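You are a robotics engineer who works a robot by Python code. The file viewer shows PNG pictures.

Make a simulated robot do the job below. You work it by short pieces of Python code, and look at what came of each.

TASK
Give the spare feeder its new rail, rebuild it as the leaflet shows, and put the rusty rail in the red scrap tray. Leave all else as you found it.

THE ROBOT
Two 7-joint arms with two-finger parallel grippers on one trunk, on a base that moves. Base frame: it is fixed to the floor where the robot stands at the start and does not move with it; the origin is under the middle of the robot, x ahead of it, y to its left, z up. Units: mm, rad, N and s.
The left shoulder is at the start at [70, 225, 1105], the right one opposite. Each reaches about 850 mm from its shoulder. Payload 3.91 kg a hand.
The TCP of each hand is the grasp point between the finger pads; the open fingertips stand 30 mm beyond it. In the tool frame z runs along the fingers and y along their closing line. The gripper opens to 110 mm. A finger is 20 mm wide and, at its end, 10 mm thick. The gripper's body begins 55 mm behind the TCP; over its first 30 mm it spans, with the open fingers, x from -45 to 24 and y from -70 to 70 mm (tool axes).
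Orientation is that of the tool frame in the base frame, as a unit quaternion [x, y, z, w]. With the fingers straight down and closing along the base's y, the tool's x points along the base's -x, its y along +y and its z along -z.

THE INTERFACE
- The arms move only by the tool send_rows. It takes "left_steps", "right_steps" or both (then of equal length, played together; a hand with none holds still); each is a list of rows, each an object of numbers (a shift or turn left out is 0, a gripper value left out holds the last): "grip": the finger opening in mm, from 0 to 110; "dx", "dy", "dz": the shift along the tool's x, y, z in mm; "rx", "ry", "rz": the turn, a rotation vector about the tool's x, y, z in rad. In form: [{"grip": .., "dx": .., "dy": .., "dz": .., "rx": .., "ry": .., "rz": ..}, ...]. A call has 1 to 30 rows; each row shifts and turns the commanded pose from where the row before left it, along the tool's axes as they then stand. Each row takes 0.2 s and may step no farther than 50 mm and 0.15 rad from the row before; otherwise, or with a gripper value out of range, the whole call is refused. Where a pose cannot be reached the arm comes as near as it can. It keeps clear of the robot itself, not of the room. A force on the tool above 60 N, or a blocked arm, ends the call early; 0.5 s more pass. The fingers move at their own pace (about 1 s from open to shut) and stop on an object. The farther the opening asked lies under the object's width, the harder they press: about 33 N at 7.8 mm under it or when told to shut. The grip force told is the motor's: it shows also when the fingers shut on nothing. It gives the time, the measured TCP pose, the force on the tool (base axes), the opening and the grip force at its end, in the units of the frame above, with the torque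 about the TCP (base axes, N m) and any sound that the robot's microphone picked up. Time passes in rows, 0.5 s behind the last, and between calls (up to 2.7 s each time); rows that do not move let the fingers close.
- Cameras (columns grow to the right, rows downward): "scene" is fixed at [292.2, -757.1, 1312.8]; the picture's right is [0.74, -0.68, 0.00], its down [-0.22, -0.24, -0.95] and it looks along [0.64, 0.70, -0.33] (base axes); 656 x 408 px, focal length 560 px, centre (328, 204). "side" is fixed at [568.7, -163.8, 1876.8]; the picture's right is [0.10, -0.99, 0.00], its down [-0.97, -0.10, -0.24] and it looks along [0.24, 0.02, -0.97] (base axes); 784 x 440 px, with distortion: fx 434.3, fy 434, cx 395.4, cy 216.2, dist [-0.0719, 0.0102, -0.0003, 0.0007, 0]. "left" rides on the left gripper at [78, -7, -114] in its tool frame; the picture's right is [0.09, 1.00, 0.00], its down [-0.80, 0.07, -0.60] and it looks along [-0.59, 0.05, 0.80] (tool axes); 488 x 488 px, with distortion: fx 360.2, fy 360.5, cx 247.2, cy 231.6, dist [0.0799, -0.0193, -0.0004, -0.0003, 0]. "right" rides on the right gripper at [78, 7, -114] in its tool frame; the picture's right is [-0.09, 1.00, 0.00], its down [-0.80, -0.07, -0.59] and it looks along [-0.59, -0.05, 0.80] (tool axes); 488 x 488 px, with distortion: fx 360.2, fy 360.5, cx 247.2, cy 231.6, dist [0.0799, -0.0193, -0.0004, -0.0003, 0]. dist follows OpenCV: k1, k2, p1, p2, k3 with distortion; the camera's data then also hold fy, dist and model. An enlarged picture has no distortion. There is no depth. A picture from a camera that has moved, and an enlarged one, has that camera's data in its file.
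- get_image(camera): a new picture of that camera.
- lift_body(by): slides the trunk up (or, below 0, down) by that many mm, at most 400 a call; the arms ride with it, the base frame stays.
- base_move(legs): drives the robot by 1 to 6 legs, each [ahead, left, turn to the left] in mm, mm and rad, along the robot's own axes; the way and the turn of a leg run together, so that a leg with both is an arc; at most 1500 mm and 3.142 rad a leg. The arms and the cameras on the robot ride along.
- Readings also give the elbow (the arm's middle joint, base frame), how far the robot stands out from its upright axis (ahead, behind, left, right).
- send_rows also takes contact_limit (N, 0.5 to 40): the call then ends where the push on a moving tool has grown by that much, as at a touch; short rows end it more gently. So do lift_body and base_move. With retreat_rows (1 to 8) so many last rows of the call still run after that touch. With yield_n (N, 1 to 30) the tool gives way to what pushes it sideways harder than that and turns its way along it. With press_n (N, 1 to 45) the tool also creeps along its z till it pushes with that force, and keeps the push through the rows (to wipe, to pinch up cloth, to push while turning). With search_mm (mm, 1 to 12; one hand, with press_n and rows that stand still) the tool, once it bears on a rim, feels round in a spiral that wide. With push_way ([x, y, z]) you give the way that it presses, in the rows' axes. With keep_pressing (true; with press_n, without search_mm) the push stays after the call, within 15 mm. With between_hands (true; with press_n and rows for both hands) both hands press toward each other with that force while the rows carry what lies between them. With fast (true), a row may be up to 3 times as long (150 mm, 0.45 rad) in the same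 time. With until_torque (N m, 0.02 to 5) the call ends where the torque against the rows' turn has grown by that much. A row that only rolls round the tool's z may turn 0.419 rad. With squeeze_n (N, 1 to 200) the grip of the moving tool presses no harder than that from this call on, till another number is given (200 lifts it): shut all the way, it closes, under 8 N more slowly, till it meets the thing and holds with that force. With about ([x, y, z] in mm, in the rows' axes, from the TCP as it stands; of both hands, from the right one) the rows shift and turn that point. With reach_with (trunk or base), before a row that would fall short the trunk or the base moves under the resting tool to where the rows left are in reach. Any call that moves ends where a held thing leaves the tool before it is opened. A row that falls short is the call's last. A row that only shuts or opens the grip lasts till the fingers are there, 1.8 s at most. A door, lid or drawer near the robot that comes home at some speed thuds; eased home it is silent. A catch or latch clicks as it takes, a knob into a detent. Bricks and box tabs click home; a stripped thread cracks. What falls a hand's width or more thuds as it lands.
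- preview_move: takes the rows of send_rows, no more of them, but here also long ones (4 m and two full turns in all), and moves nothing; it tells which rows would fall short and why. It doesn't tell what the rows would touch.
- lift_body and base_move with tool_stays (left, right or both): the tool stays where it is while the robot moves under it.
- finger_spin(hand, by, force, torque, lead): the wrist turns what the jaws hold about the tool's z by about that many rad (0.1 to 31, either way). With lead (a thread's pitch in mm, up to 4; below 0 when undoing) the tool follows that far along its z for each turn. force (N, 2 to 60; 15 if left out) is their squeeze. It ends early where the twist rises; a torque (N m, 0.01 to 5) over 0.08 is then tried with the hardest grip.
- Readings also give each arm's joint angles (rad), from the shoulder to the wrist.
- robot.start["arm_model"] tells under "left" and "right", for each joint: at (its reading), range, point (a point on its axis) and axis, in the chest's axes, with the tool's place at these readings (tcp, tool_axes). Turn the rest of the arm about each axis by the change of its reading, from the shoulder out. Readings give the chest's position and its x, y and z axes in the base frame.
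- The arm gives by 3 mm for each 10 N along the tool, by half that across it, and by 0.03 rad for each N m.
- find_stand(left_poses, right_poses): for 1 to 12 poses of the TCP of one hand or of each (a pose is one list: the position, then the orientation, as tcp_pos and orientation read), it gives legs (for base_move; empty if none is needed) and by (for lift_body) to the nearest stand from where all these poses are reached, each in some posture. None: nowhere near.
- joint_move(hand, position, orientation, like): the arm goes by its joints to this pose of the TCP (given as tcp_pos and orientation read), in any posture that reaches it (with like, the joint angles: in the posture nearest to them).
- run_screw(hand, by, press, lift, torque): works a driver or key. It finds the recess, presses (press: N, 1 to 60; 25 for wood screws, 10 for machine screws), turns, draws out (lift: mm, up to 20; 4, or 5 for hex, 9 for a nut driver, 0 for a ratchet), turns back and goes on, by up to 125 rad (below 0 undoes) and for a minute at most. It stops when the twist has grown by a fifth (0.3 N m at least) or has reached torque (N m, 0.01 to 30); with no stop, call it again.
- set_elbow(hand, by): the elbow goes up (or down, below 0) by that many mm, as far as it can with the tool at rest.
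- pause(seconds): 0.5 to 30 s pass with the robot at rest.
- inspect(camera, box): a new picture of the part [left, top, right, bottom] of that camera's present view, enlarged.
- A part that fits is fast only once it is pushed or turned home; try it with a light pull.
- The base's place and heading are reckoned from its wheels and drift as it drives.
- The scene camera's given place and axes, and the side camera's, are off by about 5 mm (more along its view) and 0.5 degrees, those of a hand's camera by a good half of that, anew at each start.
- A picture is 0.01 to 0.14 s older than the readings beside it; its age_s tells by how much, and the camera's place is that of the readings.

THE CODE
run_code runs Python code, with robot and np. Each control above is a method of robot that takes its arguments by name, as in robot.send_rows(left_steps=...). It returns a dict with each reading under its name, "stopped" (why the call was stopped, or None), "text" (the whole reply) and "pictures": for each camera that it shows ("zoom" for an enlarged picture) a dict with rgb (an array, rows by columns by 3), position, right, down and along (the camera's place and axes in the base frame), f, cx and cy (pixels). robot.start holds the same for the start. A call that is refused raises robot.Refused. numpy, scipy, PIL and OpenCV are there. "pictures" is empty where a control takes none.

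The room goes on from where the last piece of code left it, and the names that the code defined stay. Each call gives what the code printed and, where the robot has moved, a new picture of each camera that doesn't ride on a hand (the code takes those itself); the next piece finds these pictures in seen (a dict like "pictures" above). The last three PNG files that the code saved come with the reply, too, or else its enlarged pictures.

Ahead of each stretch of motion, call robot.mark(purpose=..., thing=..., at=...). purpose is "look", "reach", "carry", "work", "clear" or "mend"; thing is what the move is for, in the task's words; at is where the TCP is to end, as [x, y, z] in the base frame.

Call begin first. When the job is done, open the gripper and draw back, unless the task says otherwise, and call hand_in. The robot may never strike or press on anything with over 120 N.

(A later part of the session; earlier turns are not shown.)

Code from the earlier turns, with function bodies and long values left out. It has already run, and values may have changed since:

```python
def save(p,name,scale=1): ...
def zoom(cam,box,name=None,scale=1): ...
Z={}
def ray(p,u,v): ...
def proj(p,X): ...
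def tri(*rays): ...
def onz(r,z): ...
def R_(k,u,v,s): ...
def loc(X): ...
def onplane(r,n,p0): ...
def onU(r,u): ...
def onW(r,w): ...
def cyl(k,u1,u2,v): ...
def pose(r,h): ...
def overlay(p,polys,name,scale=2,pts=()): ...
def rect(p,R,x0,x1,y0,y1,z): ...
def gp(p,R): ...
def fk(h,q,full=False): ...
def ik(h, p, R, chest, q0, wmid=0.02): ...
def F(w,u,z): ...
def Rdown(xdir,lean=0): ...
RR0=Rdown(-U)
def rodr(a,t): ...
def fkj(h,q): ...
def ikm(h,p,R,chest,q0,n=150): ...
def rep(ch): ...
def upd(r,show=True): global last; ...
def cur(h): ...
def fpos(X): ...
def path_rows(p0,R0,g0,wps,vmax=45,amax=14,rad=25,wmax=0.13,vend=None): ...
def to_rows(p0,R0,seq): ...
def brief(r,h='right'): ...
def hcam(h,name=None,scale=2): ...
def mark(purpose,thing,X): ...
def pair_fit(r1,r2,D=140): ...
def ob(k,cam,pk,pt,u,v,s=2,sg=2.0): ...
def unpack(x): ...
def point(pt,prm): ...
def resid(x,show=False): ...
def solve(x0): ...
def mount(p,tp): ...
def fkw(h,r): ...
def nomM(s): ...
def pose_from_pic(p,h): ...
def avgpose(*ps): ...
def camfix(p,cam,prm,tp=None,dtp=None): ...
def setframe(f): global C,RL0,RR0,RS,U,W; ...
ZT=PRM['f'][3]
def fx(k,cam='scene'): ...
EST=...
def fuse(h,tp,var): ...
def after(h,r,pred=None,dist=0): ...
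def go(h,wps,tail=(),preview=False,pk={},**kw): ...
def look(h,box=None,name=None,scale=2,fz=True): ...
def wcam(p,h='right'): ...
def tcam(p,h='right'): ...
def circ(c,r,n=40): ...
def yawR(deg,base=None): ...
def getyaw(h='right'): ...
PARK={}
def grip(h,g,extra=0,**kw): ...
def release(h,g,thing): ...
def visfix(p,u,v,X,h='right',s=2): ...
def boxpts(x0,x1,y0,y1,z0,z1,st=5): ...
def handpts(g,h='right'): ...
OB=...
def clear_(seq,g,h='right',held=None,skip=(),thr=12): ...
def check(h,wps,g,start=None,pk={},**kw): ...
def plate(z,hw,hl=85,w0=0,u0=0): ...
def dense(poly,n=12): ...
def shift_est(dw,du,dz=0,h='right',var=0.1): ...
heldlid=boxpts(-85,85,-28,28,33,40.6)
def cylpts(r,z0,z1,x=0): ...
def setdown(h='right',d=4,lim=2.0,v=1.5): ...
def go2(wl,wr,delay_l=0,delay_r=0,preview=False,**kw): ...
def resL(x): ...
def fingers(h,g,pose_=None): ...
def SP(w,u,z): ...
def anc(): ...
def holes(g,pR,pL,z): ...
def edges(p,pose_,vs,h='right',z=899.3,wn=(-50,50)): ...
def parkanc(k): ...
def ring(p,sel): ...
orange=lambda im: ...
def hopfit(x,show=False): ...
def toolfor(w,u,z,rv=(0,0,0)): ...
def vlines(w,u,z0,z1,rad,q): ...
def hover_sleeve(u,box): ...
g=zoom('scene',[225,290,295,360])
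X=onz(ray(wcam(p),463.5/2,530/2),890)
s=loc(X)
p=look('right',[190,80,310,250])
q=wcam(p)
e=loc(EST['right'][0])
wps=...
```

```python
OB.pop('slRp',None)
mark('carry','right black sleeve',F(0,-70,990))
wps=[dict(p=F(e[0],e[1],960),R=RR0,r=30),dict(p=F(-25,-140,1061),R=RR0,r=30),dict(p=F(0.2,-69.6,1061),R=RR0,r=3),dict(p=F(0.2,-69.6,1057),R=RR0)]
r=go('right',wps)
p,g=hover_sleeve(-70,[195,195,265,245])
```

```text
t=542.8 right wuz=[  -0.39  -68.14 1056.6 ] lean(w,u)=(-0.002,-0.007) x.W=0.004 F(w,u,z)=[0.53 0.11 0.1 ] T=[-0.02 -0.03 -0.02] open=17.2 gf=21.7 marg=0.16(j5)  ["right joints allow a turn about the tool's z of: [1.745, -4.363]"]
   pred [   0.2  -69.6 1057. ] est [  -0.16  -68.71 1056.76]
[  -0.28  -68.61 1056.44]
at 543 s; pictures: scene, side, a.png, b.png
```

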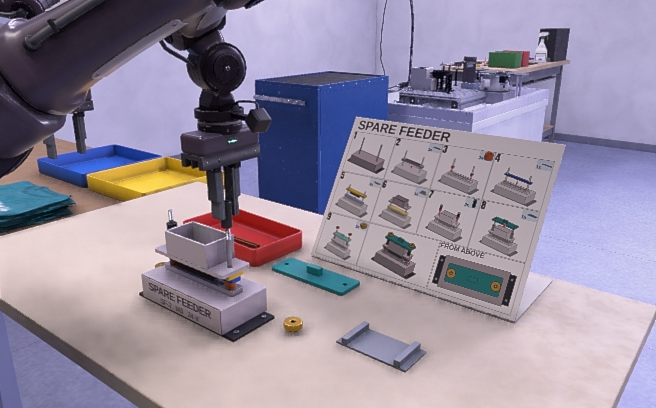

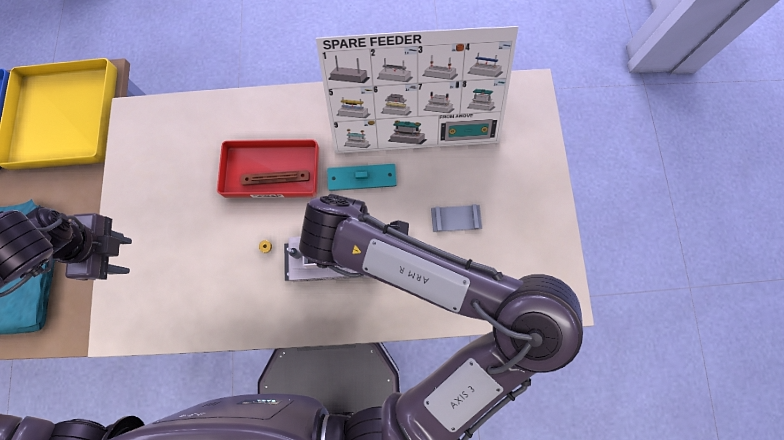

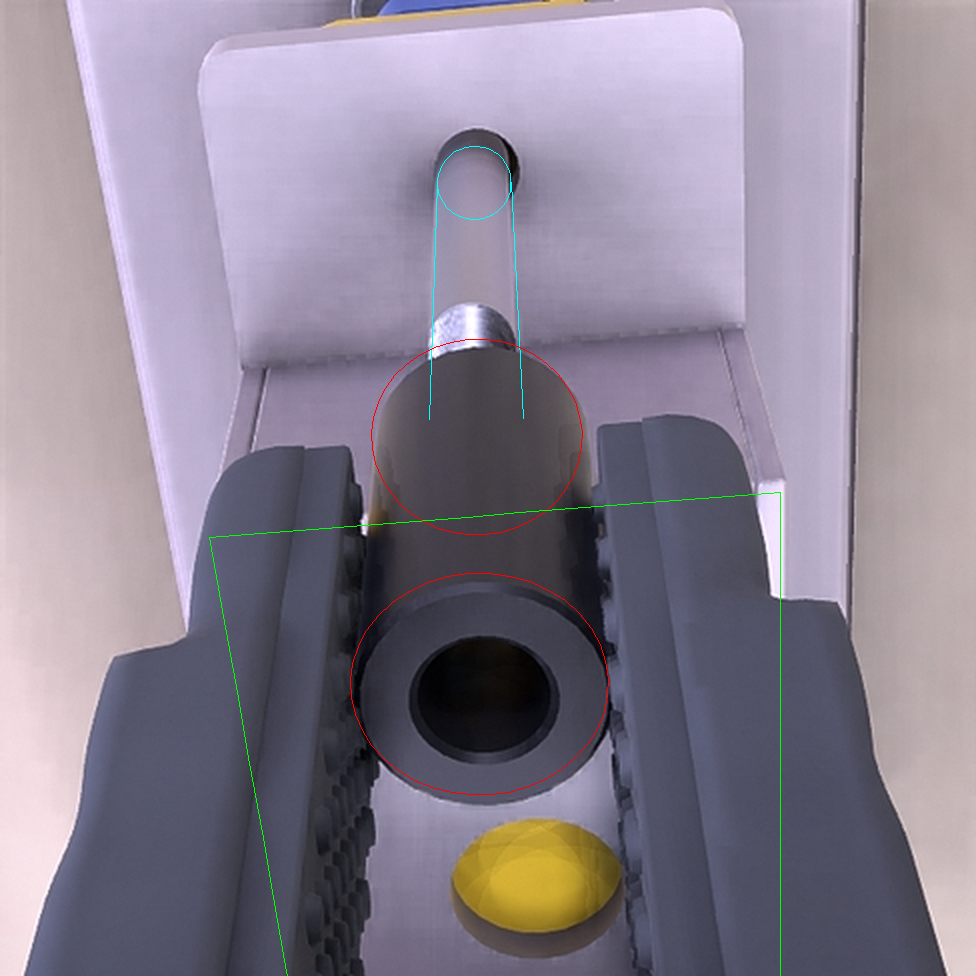

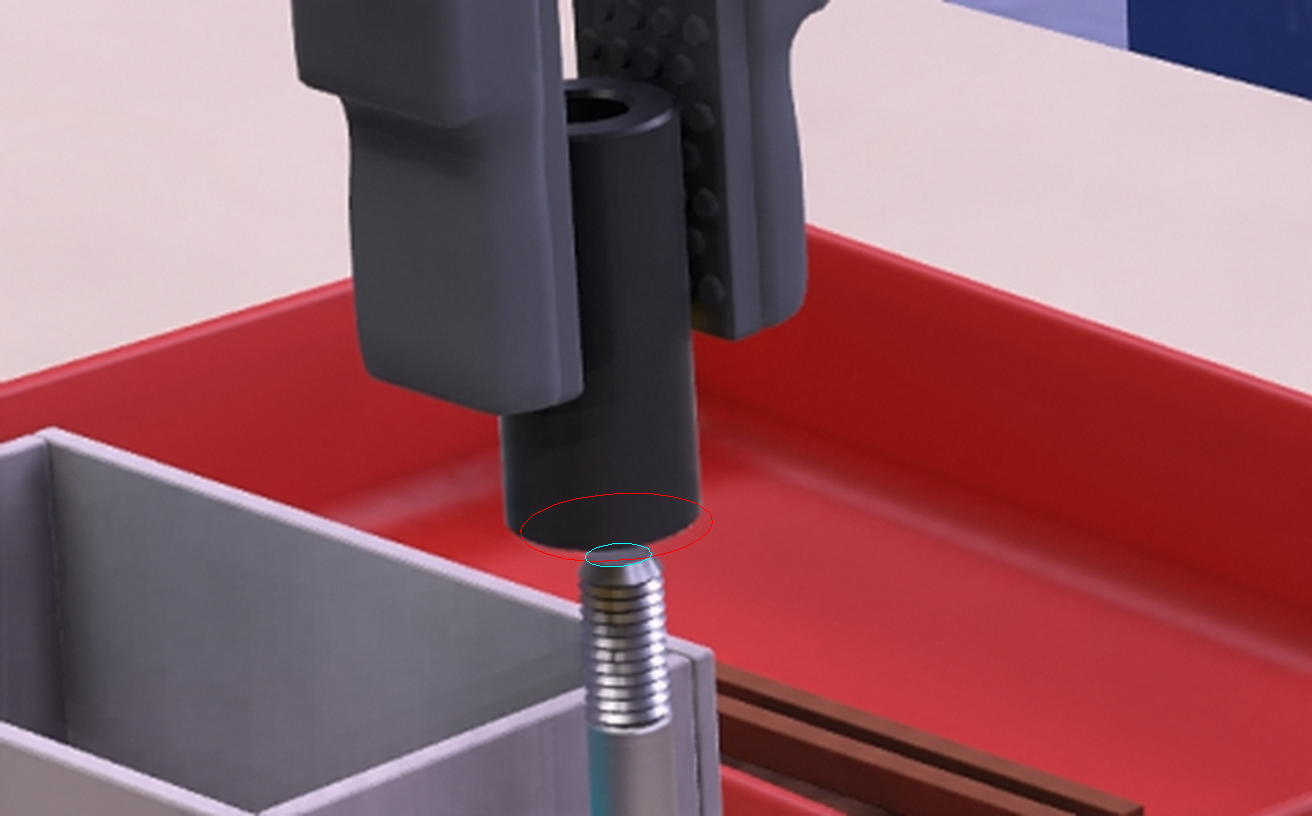

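```python
p0=loc(EST['right'][0]); w,u=p0[0]+0.7,p0[1]-1.3
r=go('right',[dict(p=F(w,u,p0[2]-1),R=RR0,v=3,r=0.1),dict(p=F(w,u,1030),R=RR0,v=4),dict(p=F(w,u,988.8),R=RR0,v=5)],contact_limit=5)
g=zoom('scene',[190,205,270,275],'a.png',2)
```

```text
t=546.8 right wuz=[  0.28 -70.18 991.3 ] lean(w,u)=(0.005,-0.003) x.W=-0.007 F(w,u,z)=[-0.51  0.59 -0.3 ] T=[ 0.01  0.01 -0.01] open=17.2 gf=22.4 marg=0.27(j5) stopped in row 16 (right hand): the force on the tool changed by as much as was asked; the commanded pose now lies on the row's line, as far along as the tool got ["right joints allow a turn about the tool's z of: [1.745, -4.363]", "stopped in row 16 (right hand): the force on the tool changed by as much as was asked; the commanded pose now lies on the row's line, as far along as the tool got"]
   pred [  0.42 -69.91 988.8 ] est [  0.28 -70.18 991.3 ]
at 547 s; pictures: scene, side, a.png
```

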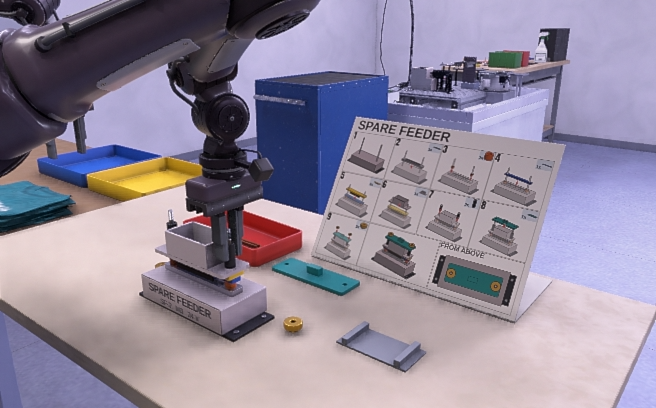

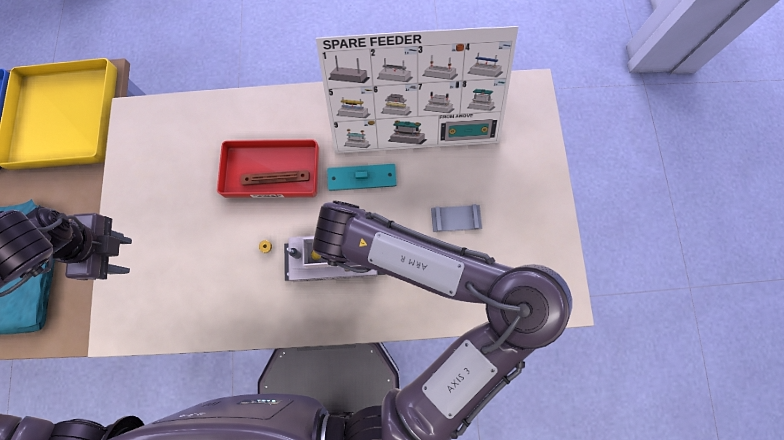

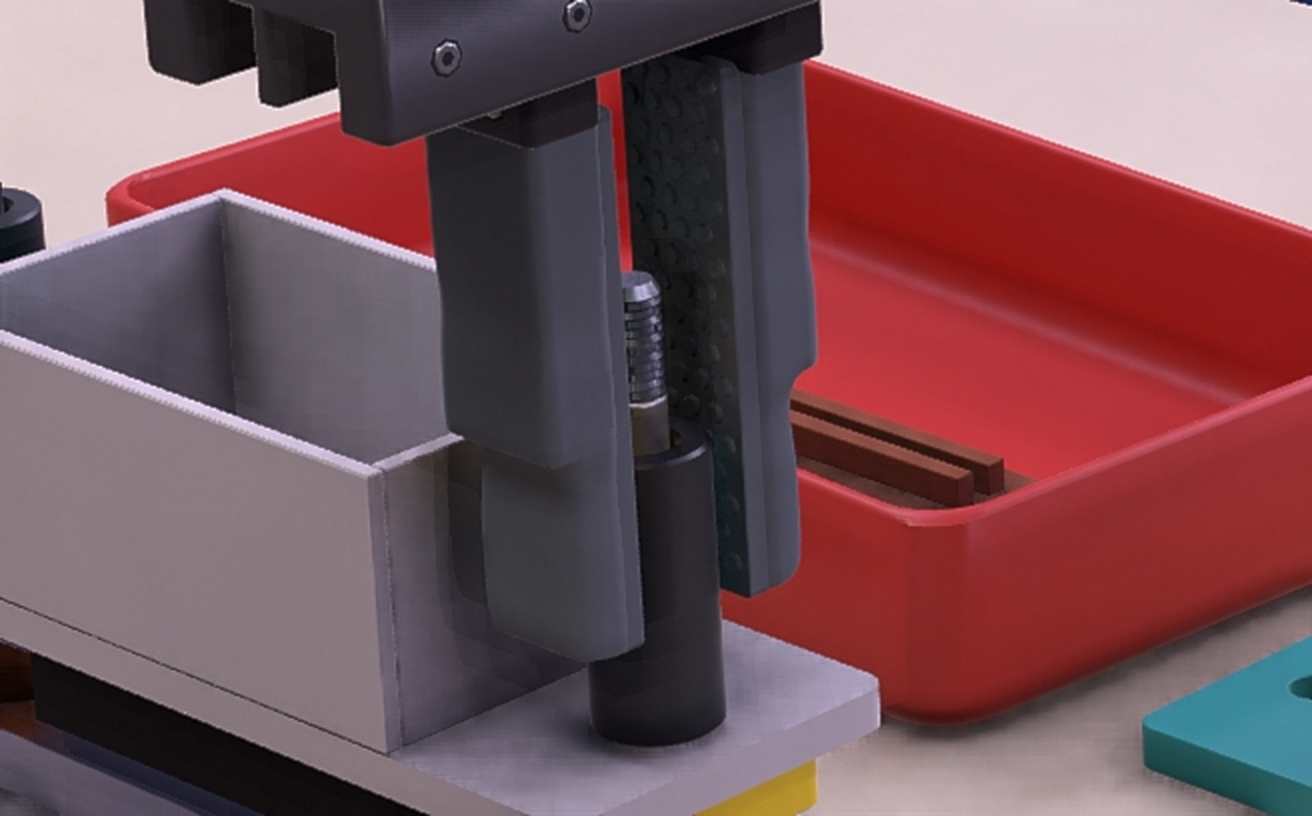

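```python
OB['slR']=(-9,9,-79,-61,943,983.5)
L=loc(PARK['lid'][0]); print(L, heldlid.min(0), heldlid.max(0))
g=zoom('scene',[262,245,368,305]); q=fx(g)
overlay(q,[(dense(plate(857.8,28,85,L[0],L[1])),'red'),(circ(F(L[0],L[1]-70,857.8),4.7),'red'),(circ(F(L[0],L[1]+70,857.8),4.7),'red'),(dense(plate(873.7,7,15,L[0],L[1])),'yellow')],'a.png',2)
e=loc(EST['right'][0])
wps=[dict(p=F(e[0],e[1],1047),R=RR0,g=30,r=14),dict(p=F(70,-72,1047),R=RR0,r=40),dict(p=F(L[0],L[1],960),R=RR0,r=30),dict(p=F(L[0],L[1],912),R=RR0)]
check('right',wps,30)
print(robot.preview_move(right_steps=to_rows(*EST['right'],path_rows(*EST['right'],None,wps)))['text'])
for s_ in path_rows(*EST['right'],None,wps): print(np.round(loc(s_[0]),1),s_[2:])
```

```text
[200.64 -74.85 889.22] [-85. -28.  33.] [85.  28.  40.6]
10 rows
close: {'fin-postR': (np.float64(0.4), [11, -70, 1036]), 'fin-hop': (np.float64(10.1), [0, -70, 996]), 'fin-slR': (np.float64(5.5), [0, -70, 996]), 'fin-knobp': (np.float64(10.2), [200, -74, 912])}
every row is in reach
[   0.3  -70.2 1002.5] (30,)
[   0.3  -70.2 1026.9] (30,)
[  23.2  -70.8 1047. ] (30,)
[  66.6  -71.9 1042.7] (30,)
[ 105.6  -72.8 1023.3] (30,)
[142.  -73.6 999. ] (30,)
[178.4 -74.4 974.7] (30,)
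[198.8 -74.8 945.2] (30,)
[200.6 -74.8 922. ] (30,)
[200.6 -74.8 912. ] (30,)
at 547 s; pictures: scene, side, a.png
```

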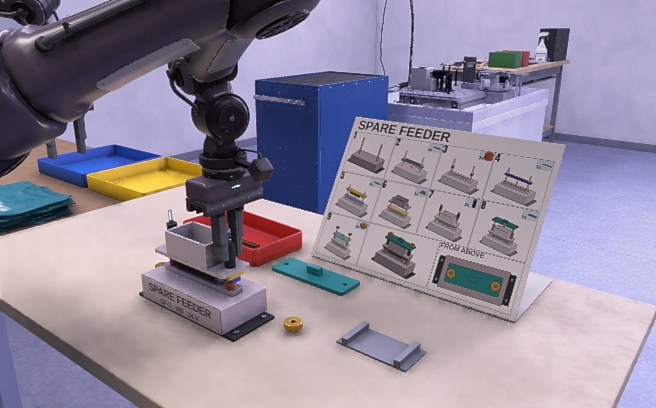

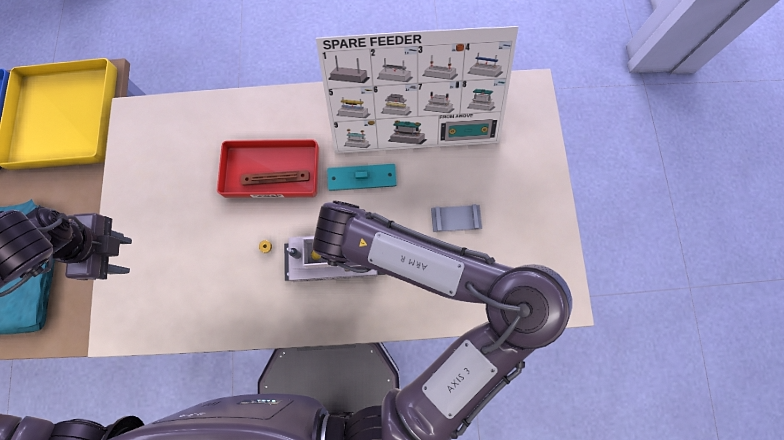

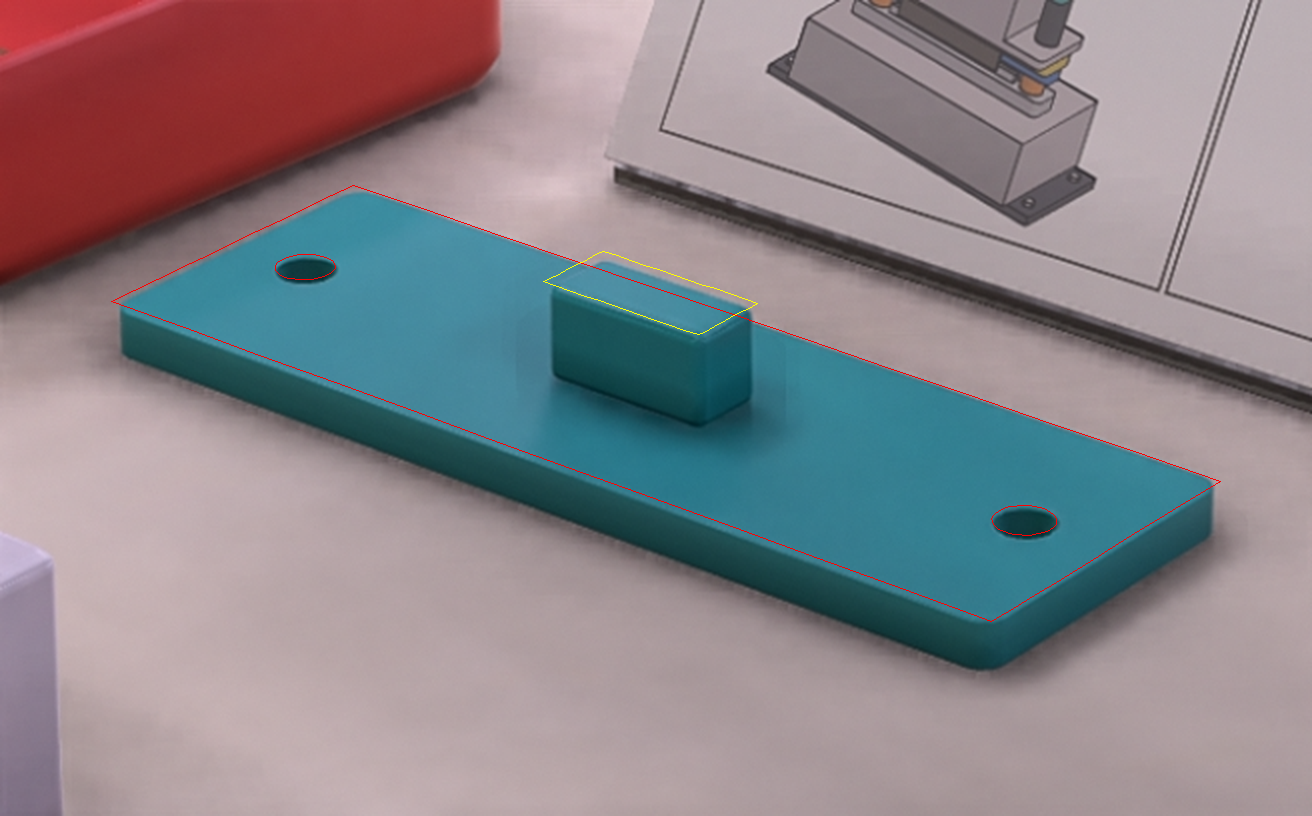

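```python
wps=[dict(p=F(e[0],e[1],1062),R=RR0,g=30,r=16),dict(p=F(80,-72,1052),R=RR0,r=40),dict(p=F(L[0],L[1],960),R=RR0,r=30),dict(p=F(L[0],L[1],910),R=RR0)]
check('right',wps,30)
t=robot.preview_move(right_steps=to_rows(*EST['right'],path_rows(*EST['right'],None,wps)))['text']; print(t)
for s_ in path_rows(*EST['right'],None,wps): print(np.round(loc(s_[0]),1),s_[2:])
```

```text
11 rows
close: {'fin-postR': (np.float64(9.7), [2, -70, 1040]), 'fin-hop': (np.float64(10.1), [0, -70, 996]), 'fin-slR': (np.float64(5.5), [0, -70, 996]), 'fin-knobp': (np.float64(8.9), [200, -74, 910])}
every row is in reach
[   0.3  -70.2 1001.7] (30,)
[   0.3  -70.2 1024.1] (30,)
[   4.3  -70.3 1057.5] (30,)
[  45.1  -71.2 1056.3] (30,)
[  84.9  -72.1 1044.1] (30,)
[ 120.   -72.9 1021.5] (30,)
[153.2 -73.7 996.2] (30,)
[185.5 -74.5 970.2] (30,)
[199.8 -74.8 940.6] (30,)
[200.6 -74.8 919.3] (30,)
[200.6 -74.8 910. ] (30,)
at 547 s; pictures: scene, side
```

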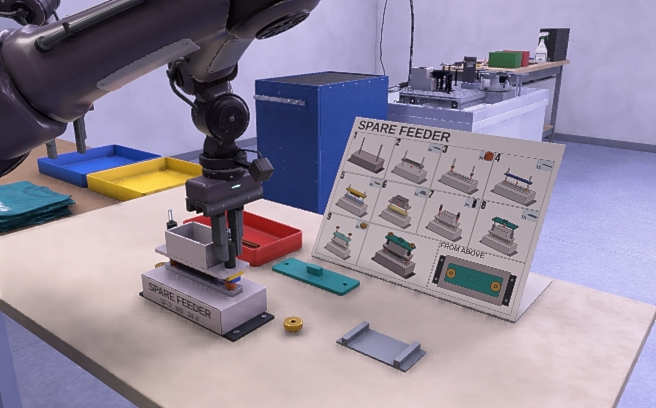

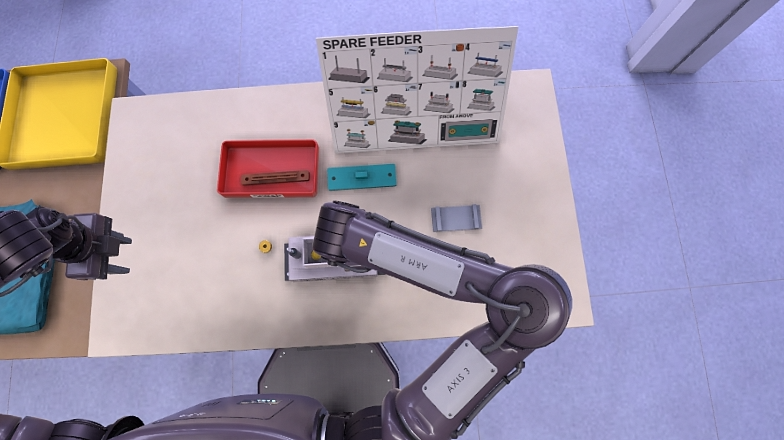

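```python
release('right',30,'right black sleeve')
mark('reach','teal lid',F(L[0],L[1],890.5))
r=go('right',wps)
p=look('right',[130,20,370,260]); q=wcam(p); print(loc(EST['right'][0]))
overlay(q,[(dense(plate(857.8,28,85,L[0],L[1])),'red'),(circ(F(L[0],L[1]-70,857.8),4.7),'red'),(circ(F(L[0],L[1]+70,857.8),4.7),'red'),(dense(plate(873.7,7,15,L[0],L[1])),'yellow')],'a.png',2)
p2=look('right'); q=wcam(p2)
overlay(q,[(dense(plate(857.8,28,85,L[0],L[1])),'red'),(circ(F(L[0],L[1]-70,857.8),4.7),'red'),(circ(F(L[0],L[1]+70,857.8),4.7),'red'),(dense(plate(873.7,7,15,L[0],L[1])),'yellow')],'b.png',2)
```

```text
t=547.7 right wuz=[  0.21 -69.97 991.3 ] lean(w,u)=(0.005,-0.003) x.W=-0.004 F(w,u,z)=[ 0.4   0.54 -0.3 ] T=[ 0.01  0.02 -0.01] open=30.1 gf=0.1 marg=0.27(j5)  ["right joints allow a turn about the tool's z of: [1.745, -4.363]"]
   pred [  0.28 -70.18 991.3 ] est [  0.24 -70.07 991.3 ]
t=550.3 right wuz=[202.38 -72.59 907.1 ] lean(w,u)=(-0.004,0.005) x.W=0.001 F(w,u,z)=[ 0.33  0.15 -0.3 ] T=[ 0.02 -0.    0.01] open=30.1 gf=0.2 marg=0.34(j3)  ["right joints allow a turn about the tool's z of: [2.443, -4.014]"]
   pred [200.64 -74.85 910.  ] est [201.84 -73.29 908.  ]
[202.27 -73.61 907.52]
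at 550 s; pictures: scene, side, a.png, b.png
```

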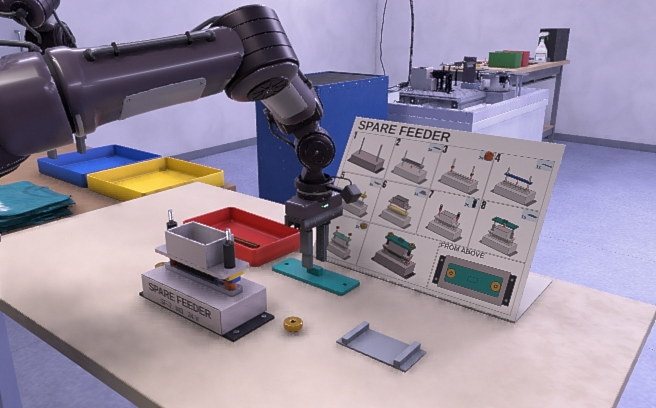

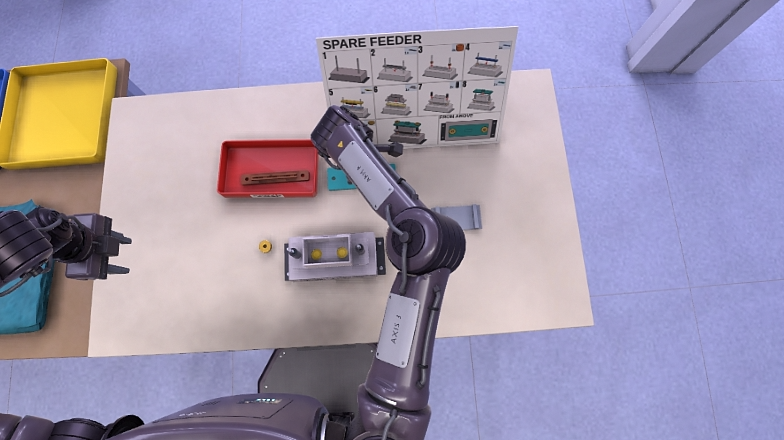

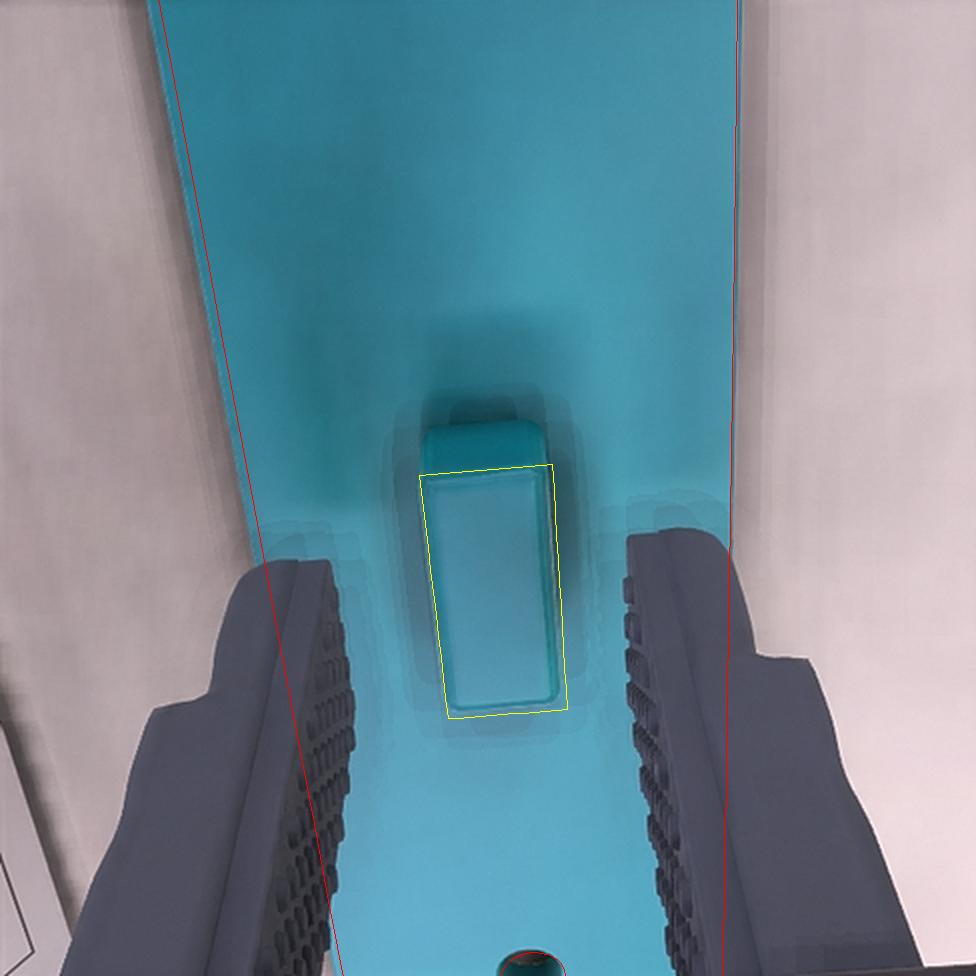

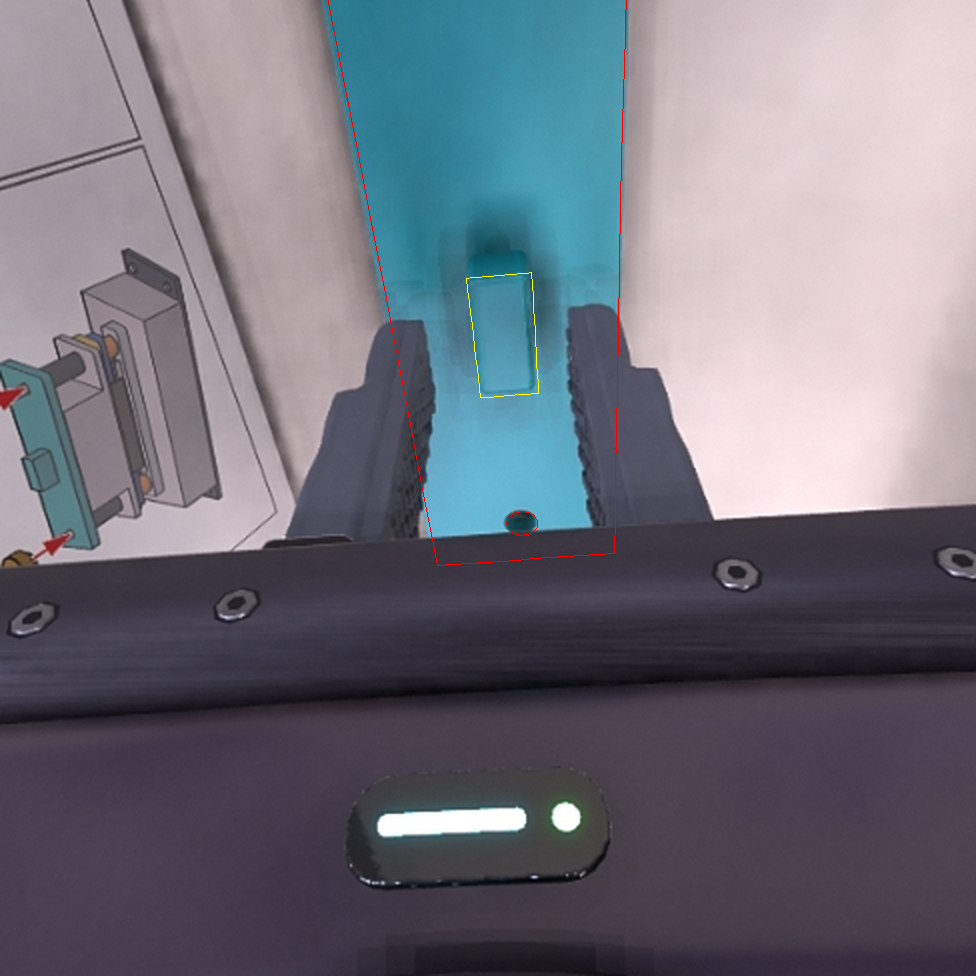

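```python
r=go('right',[dict(p=F(200.95,-75.0,890.6),R=RR0,v=9)])
r=grip('right',0,squeeze_n=30)
p=look('right',[130,20,370,260]); q=wcam(p); e=loc(EST['right'][0]); print(e)
overlay(q,[(dense(plate(857.8,28,85,e[0],e[1])),'red'),(circ(F(e[0],e[1]+70,857.8),4.7),'red'),(dense(plate(873.7,7,15,e[0],e[1])),'yellow')],'a.png',2)
Z['lidgrip']=(p,EST['right'])
wps=[dict(p=F(e[0],e[1],925),R=RR0,r=25),dict(p=F(90,-35,1062),R=RR0,r=40),dict(p=F(0,0,1060),R=RR0,r=4),dict(p=F(0,0,1051),R=RR0)]
OB.pop('lidp',None);OB.pop('knobp',None)
check('right',wps,14,held=heldlid)
print(robot.preview_move(right_steps=to_rows(*EST['right'],path_rows(*EST['right'],None,wps)))['text'])
for s_ in path_rows(*EST['right'],None,wps): print(np.round(loc(s_[0]),1),s_[2:])
```

```text
t=551.4 right wuz=[201.15 -74.41 891.8 ] lean(w,u)=(-0.004,0.005) x.W=0.001 F(w,u,z)=[ 0.95 -0.37 -1.  ] T=[-0.01  0.03  0.02] open=30.1 gf=0.0 marg=0.33(j5)  ["right joints allow a turn about the tool's z of: [2.443, -4.014]"]
   pred [200.95 -75.   890.6 ] est [201.01 -74.81 890.98]
t=552.1 right wuz=[201.24 -73.92 892.2 ] lean(w,u)=(-0.004,0.005) x.W=0.001 F(w,u,z)=[-1.32  0.02  0.5 ] T=[ 0.01 -0.06  0.  ] open=13.2 gf=32.6 marg=0.33(j5)  ["right joints allow a turn about the tool's z of: [2.443, -4.014]"]
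   pred [201.01 -74.81 890.98] est [201.07 -74.58 891.3 ]
[200.99 -74.92 891.15]
10 rows
close: {'held-table': (np.float64(5.5), [200, -74, 896]), 'held-postR': (np.float64(3.9), [0, 0, 1051]), 'held-postL': (np.float64(3.9), [0, 0, 1051])}
every row is in reach
[201.  -74.9 902.1] (None,)
[196.5 -73.3 925.2] (None,)
[176.7 -66.2 954.9] (None,)
[150.3 -56.7 987.6] (None,)
[ 123.8  -47.2 1020.3] (None,)
[  94.6  -36.5 1049.9] (None,)
[  56.3  -21.9 1061.2] (None,)
[  23.2   -9.  1060.5] (None,)
[   2.1   -0.8 1059.8] (None,)
[   0.    0. 1051.] (None,)
at 552 s; pictures: scene, side, a.png
```

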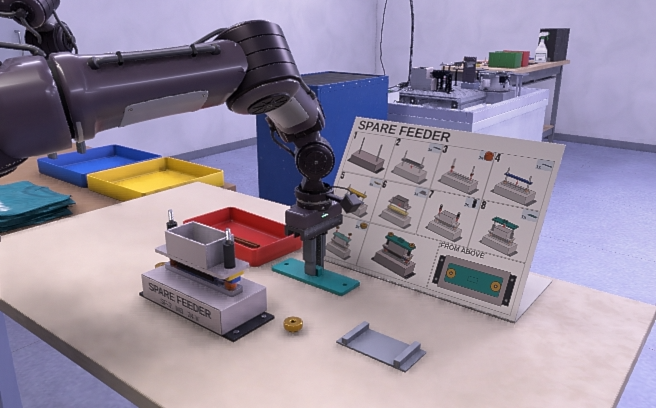

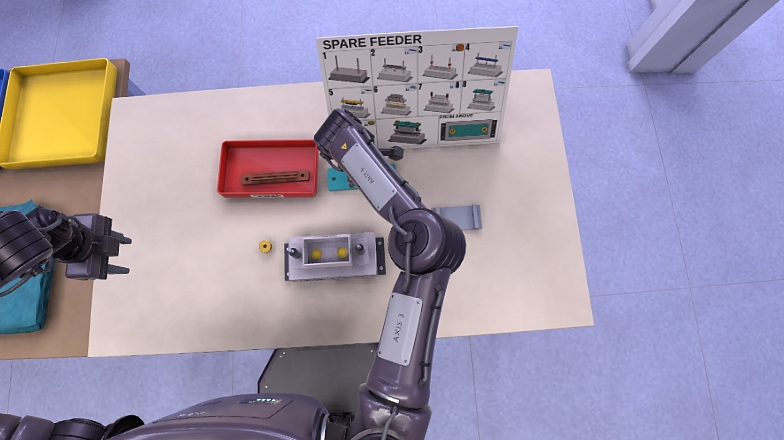

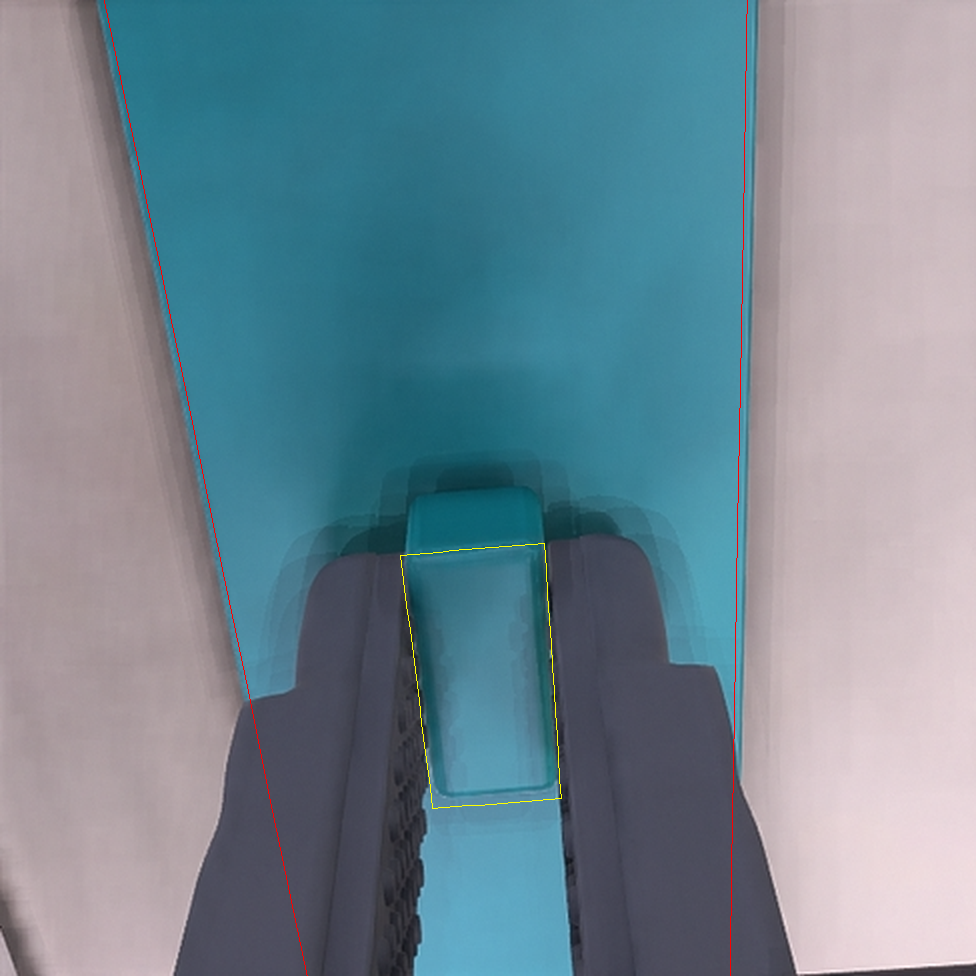

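```python
mark('carry','teal lid',F(0,0,1024.5))
wps=[dict(p=F(e[0],e[1],925),R=RR0,r=25),dict(p=F(90,-35,1062),R=RR0,r=40),dict(p=F(0,0,1060),R=RR0,r=4),dict(p=F(0,0,1051),R=RR0)]
r=go('right',wps)
def hover_lid(box=[150,180,258,248]):
    p=look('right',[130,0,370,240]); q=wcam(p); e=loc(EST['right'][0]); print(e); zt=e[2]-41.2+7.8
    overlay(q,[(dense(plate(zt,28.5,85)),'red'),(dense(plate(899.3,50,100)),'lime')],'a.png',2)
    print(edges(p,EST['right'],range(-95,-40,6)))
    g=zoom('scene',box); q=fx(g)
    overlay(q,[(dense(plate(zt,28.5,85)),'red'),(circ(F(0,70,zt),4.7),'red'),(circ(F(0,-70,zt),4.7),'red'),(circ(F(0,-70,ZT),3),'cyan'),(circ(F(0,70,ZT),3),'cyan')],'b.png',2)
    return p,g,zt
p,g,zt=hover_lid()
```

```text
t=554.5 right wuz=[  -2.13    0.95 1051.7 ] lean(w,u)=(0.001,-0.004) x.W=0.004 F(w,u,z)=[ 0.34 -0.97 -0.7 ] T=[ 0.01 -0.   -0.01] open=13.2 gf=33.1 marg=0.25(j5)  ["right joints allow a turn about the tool's z of: [1.571, -4.538]"]
   pred [   0.    0. 1051.] est [  -1.57    0.7  1051.52]
[  -2.07    0.75 1051.  ]
[array([-49., -49.]), array([53.8, 53.8, 53.8, 53.8])]
at 555 s; pictures: scene, side, a.png, b.png
```

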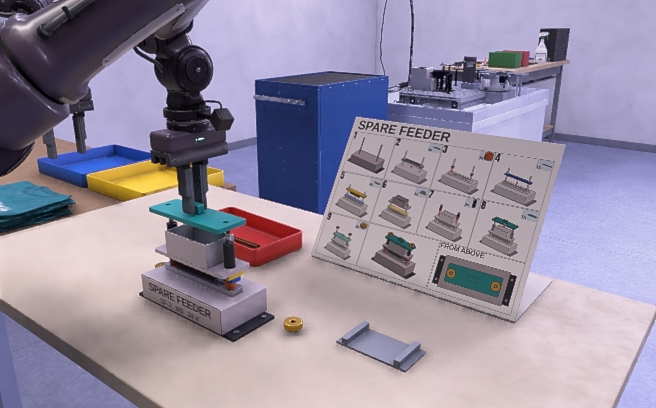

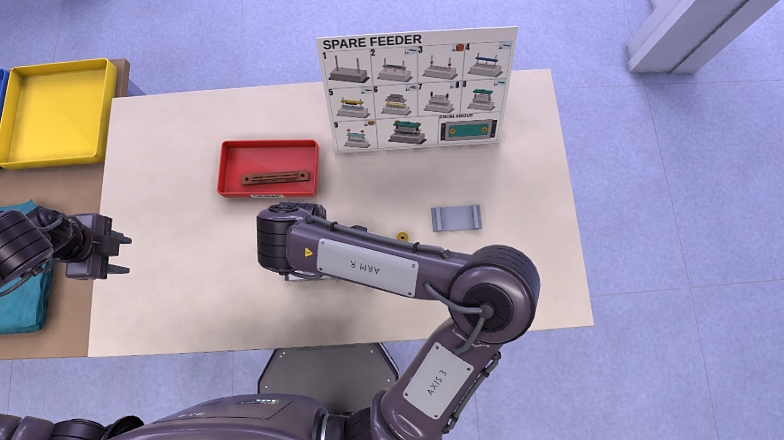

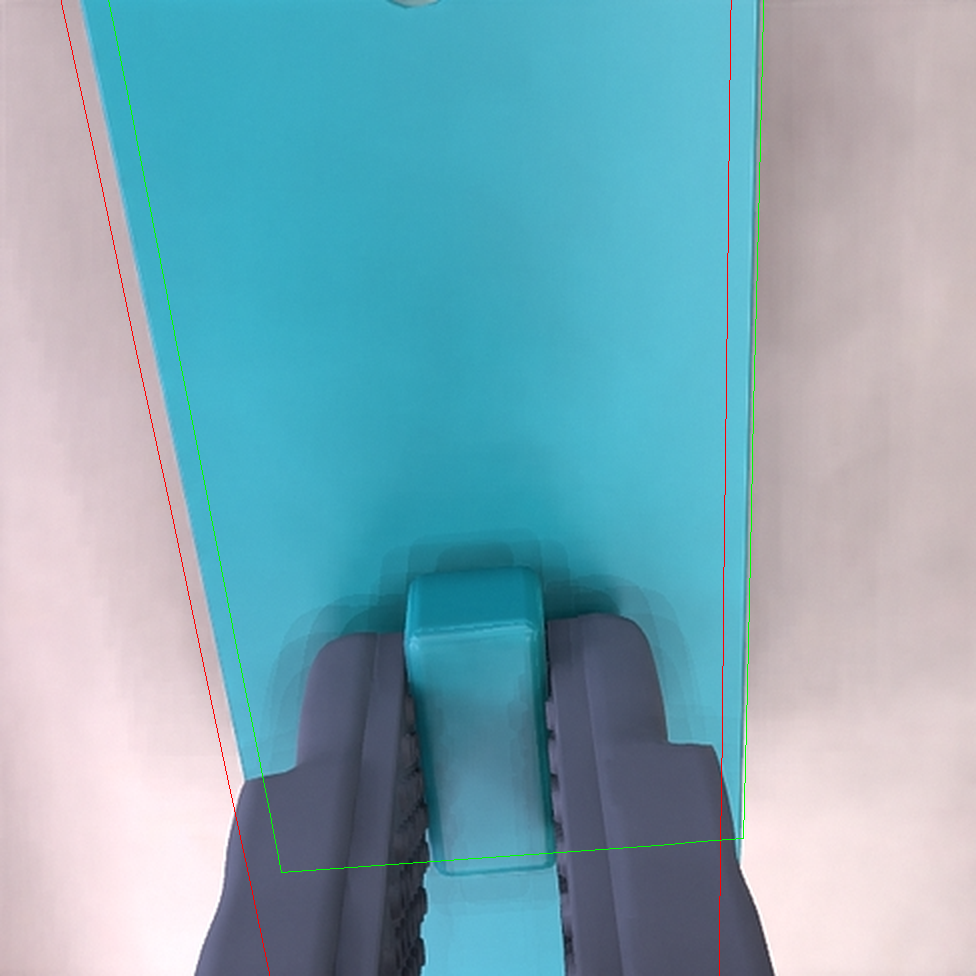

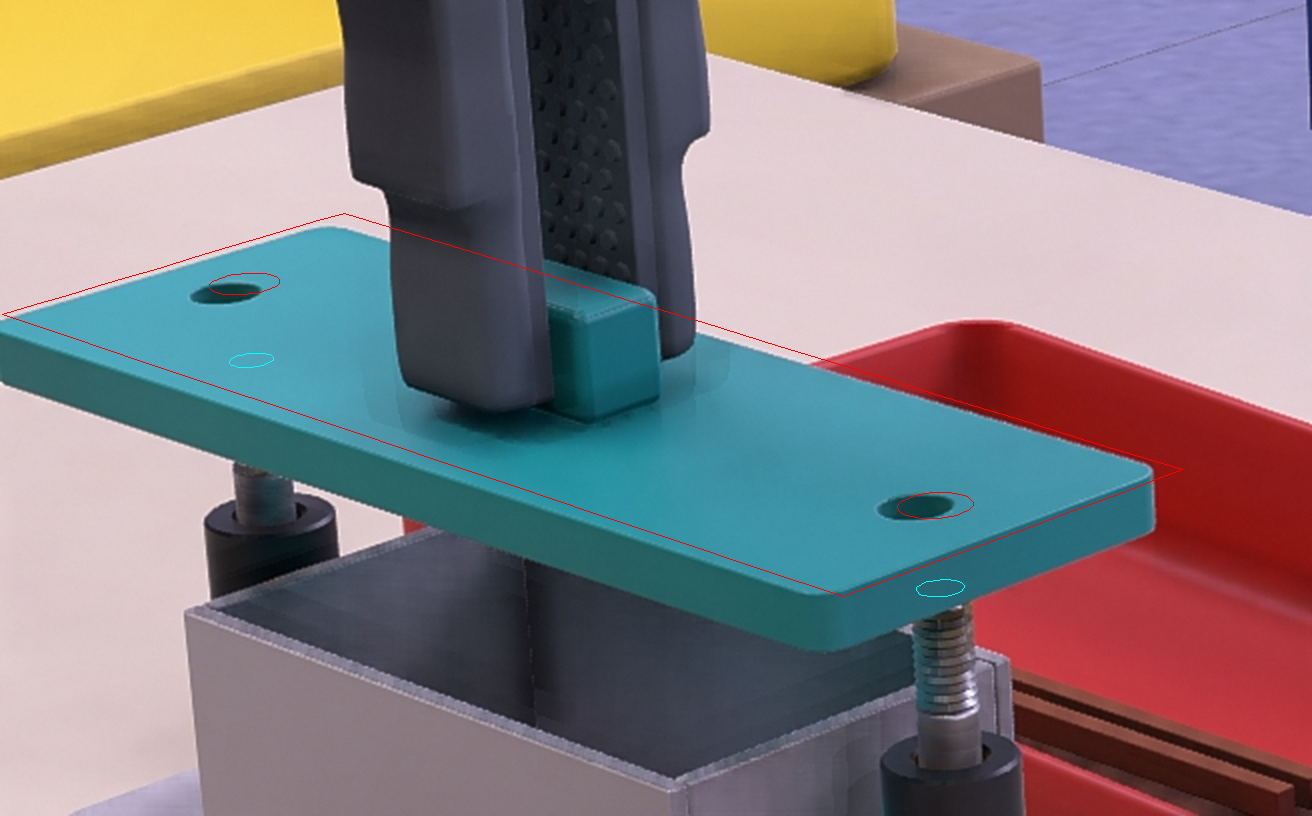

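```python
holes(g,(916,507),(226,293.3),zt)
pl=robot.get_image(camera='left')['pictures']['left']; save(pl,'a.png',2)
print(pl['position'],loc(np.array(pl['position'])),pl['along'])
print(proj(pl,F(0,70,1000)),proj(pl,F(0,-70,1000)))
```

```text
hole -70 dw,du [-1.87  1.48] across view -2.39 (dir w,u = 0.76,-0.65), along view -0.11 (= dz -0.04)
hole 70 dw,du [-4.05 -1.36] across view -2.53 (dir w,u = 0.82,-0.58), along view -3.44 (= dz -1.12)
[ 617.   462.1 1193.8] [  -5.08  469.8  1193.8 ] [ 0.15 -0.58 -0.8 ]
[220.67 419.75] [215.85 474.94]
at 555 s; pictures: a.png
```

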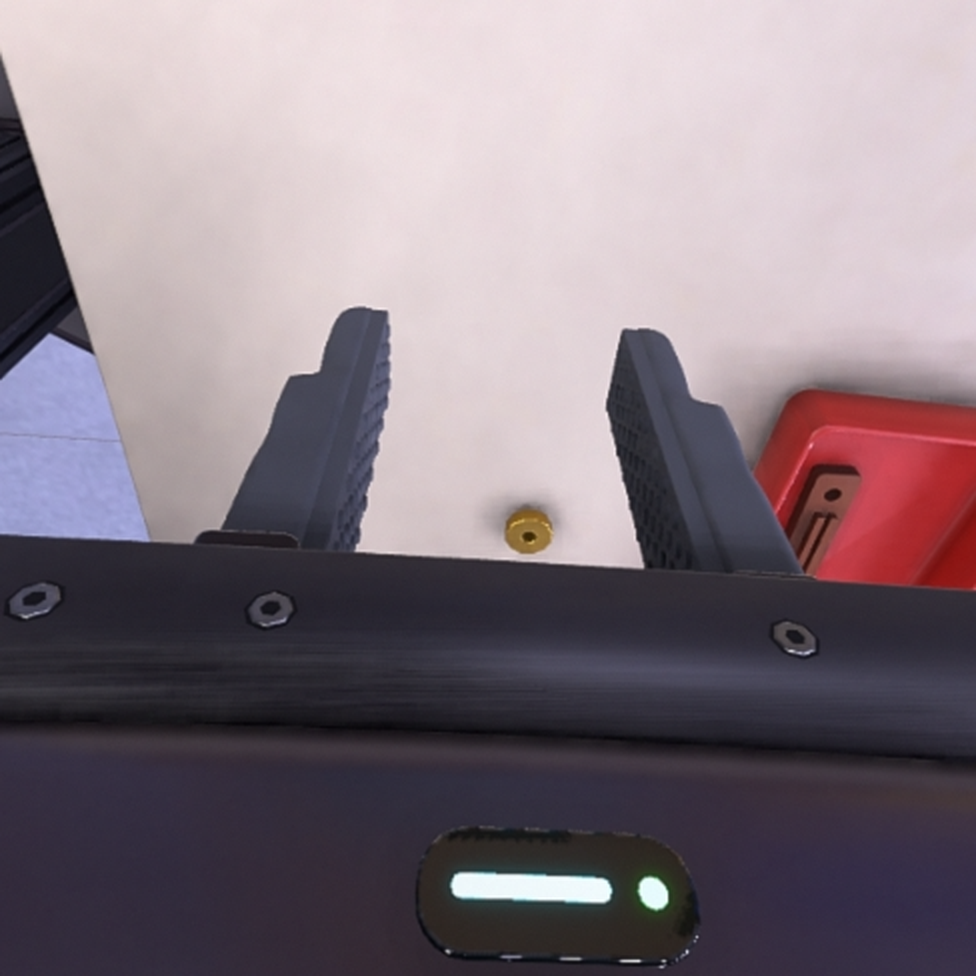

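```python
e=loc(EST['right'][0])
r=go('right',[dict(p=F(e[0]+2.6,e[1]-0.9,e[2]-1.5),R=RR0)])
p,g,zt=hover_lid()
```

```text
t=555.3 right wuz=[   0.06    0.68 1049.6 ] lean(w,u)=(0.006,-0.001) x.W=-0.007 F(w,u,z)=[-0.33  0.46 -0.9 ] T=[-0.02 -0.01  0.01] open=13.2 gf=33.3 marg=0.25(j5)  ["right joints allow a turn about the tool's z of: [1.571, -4.538]"]
   pred [   0.53   -0.15 1049.5 ] est [   0.38    0.11 1049.53]
[   0.45   -0.64 1049.55]
[array([-48.5, -46.6]), array([49.5, 49.5, 46.4, 50.4])]
at 555 s; pictures: scene, side, a.png, b.png
```

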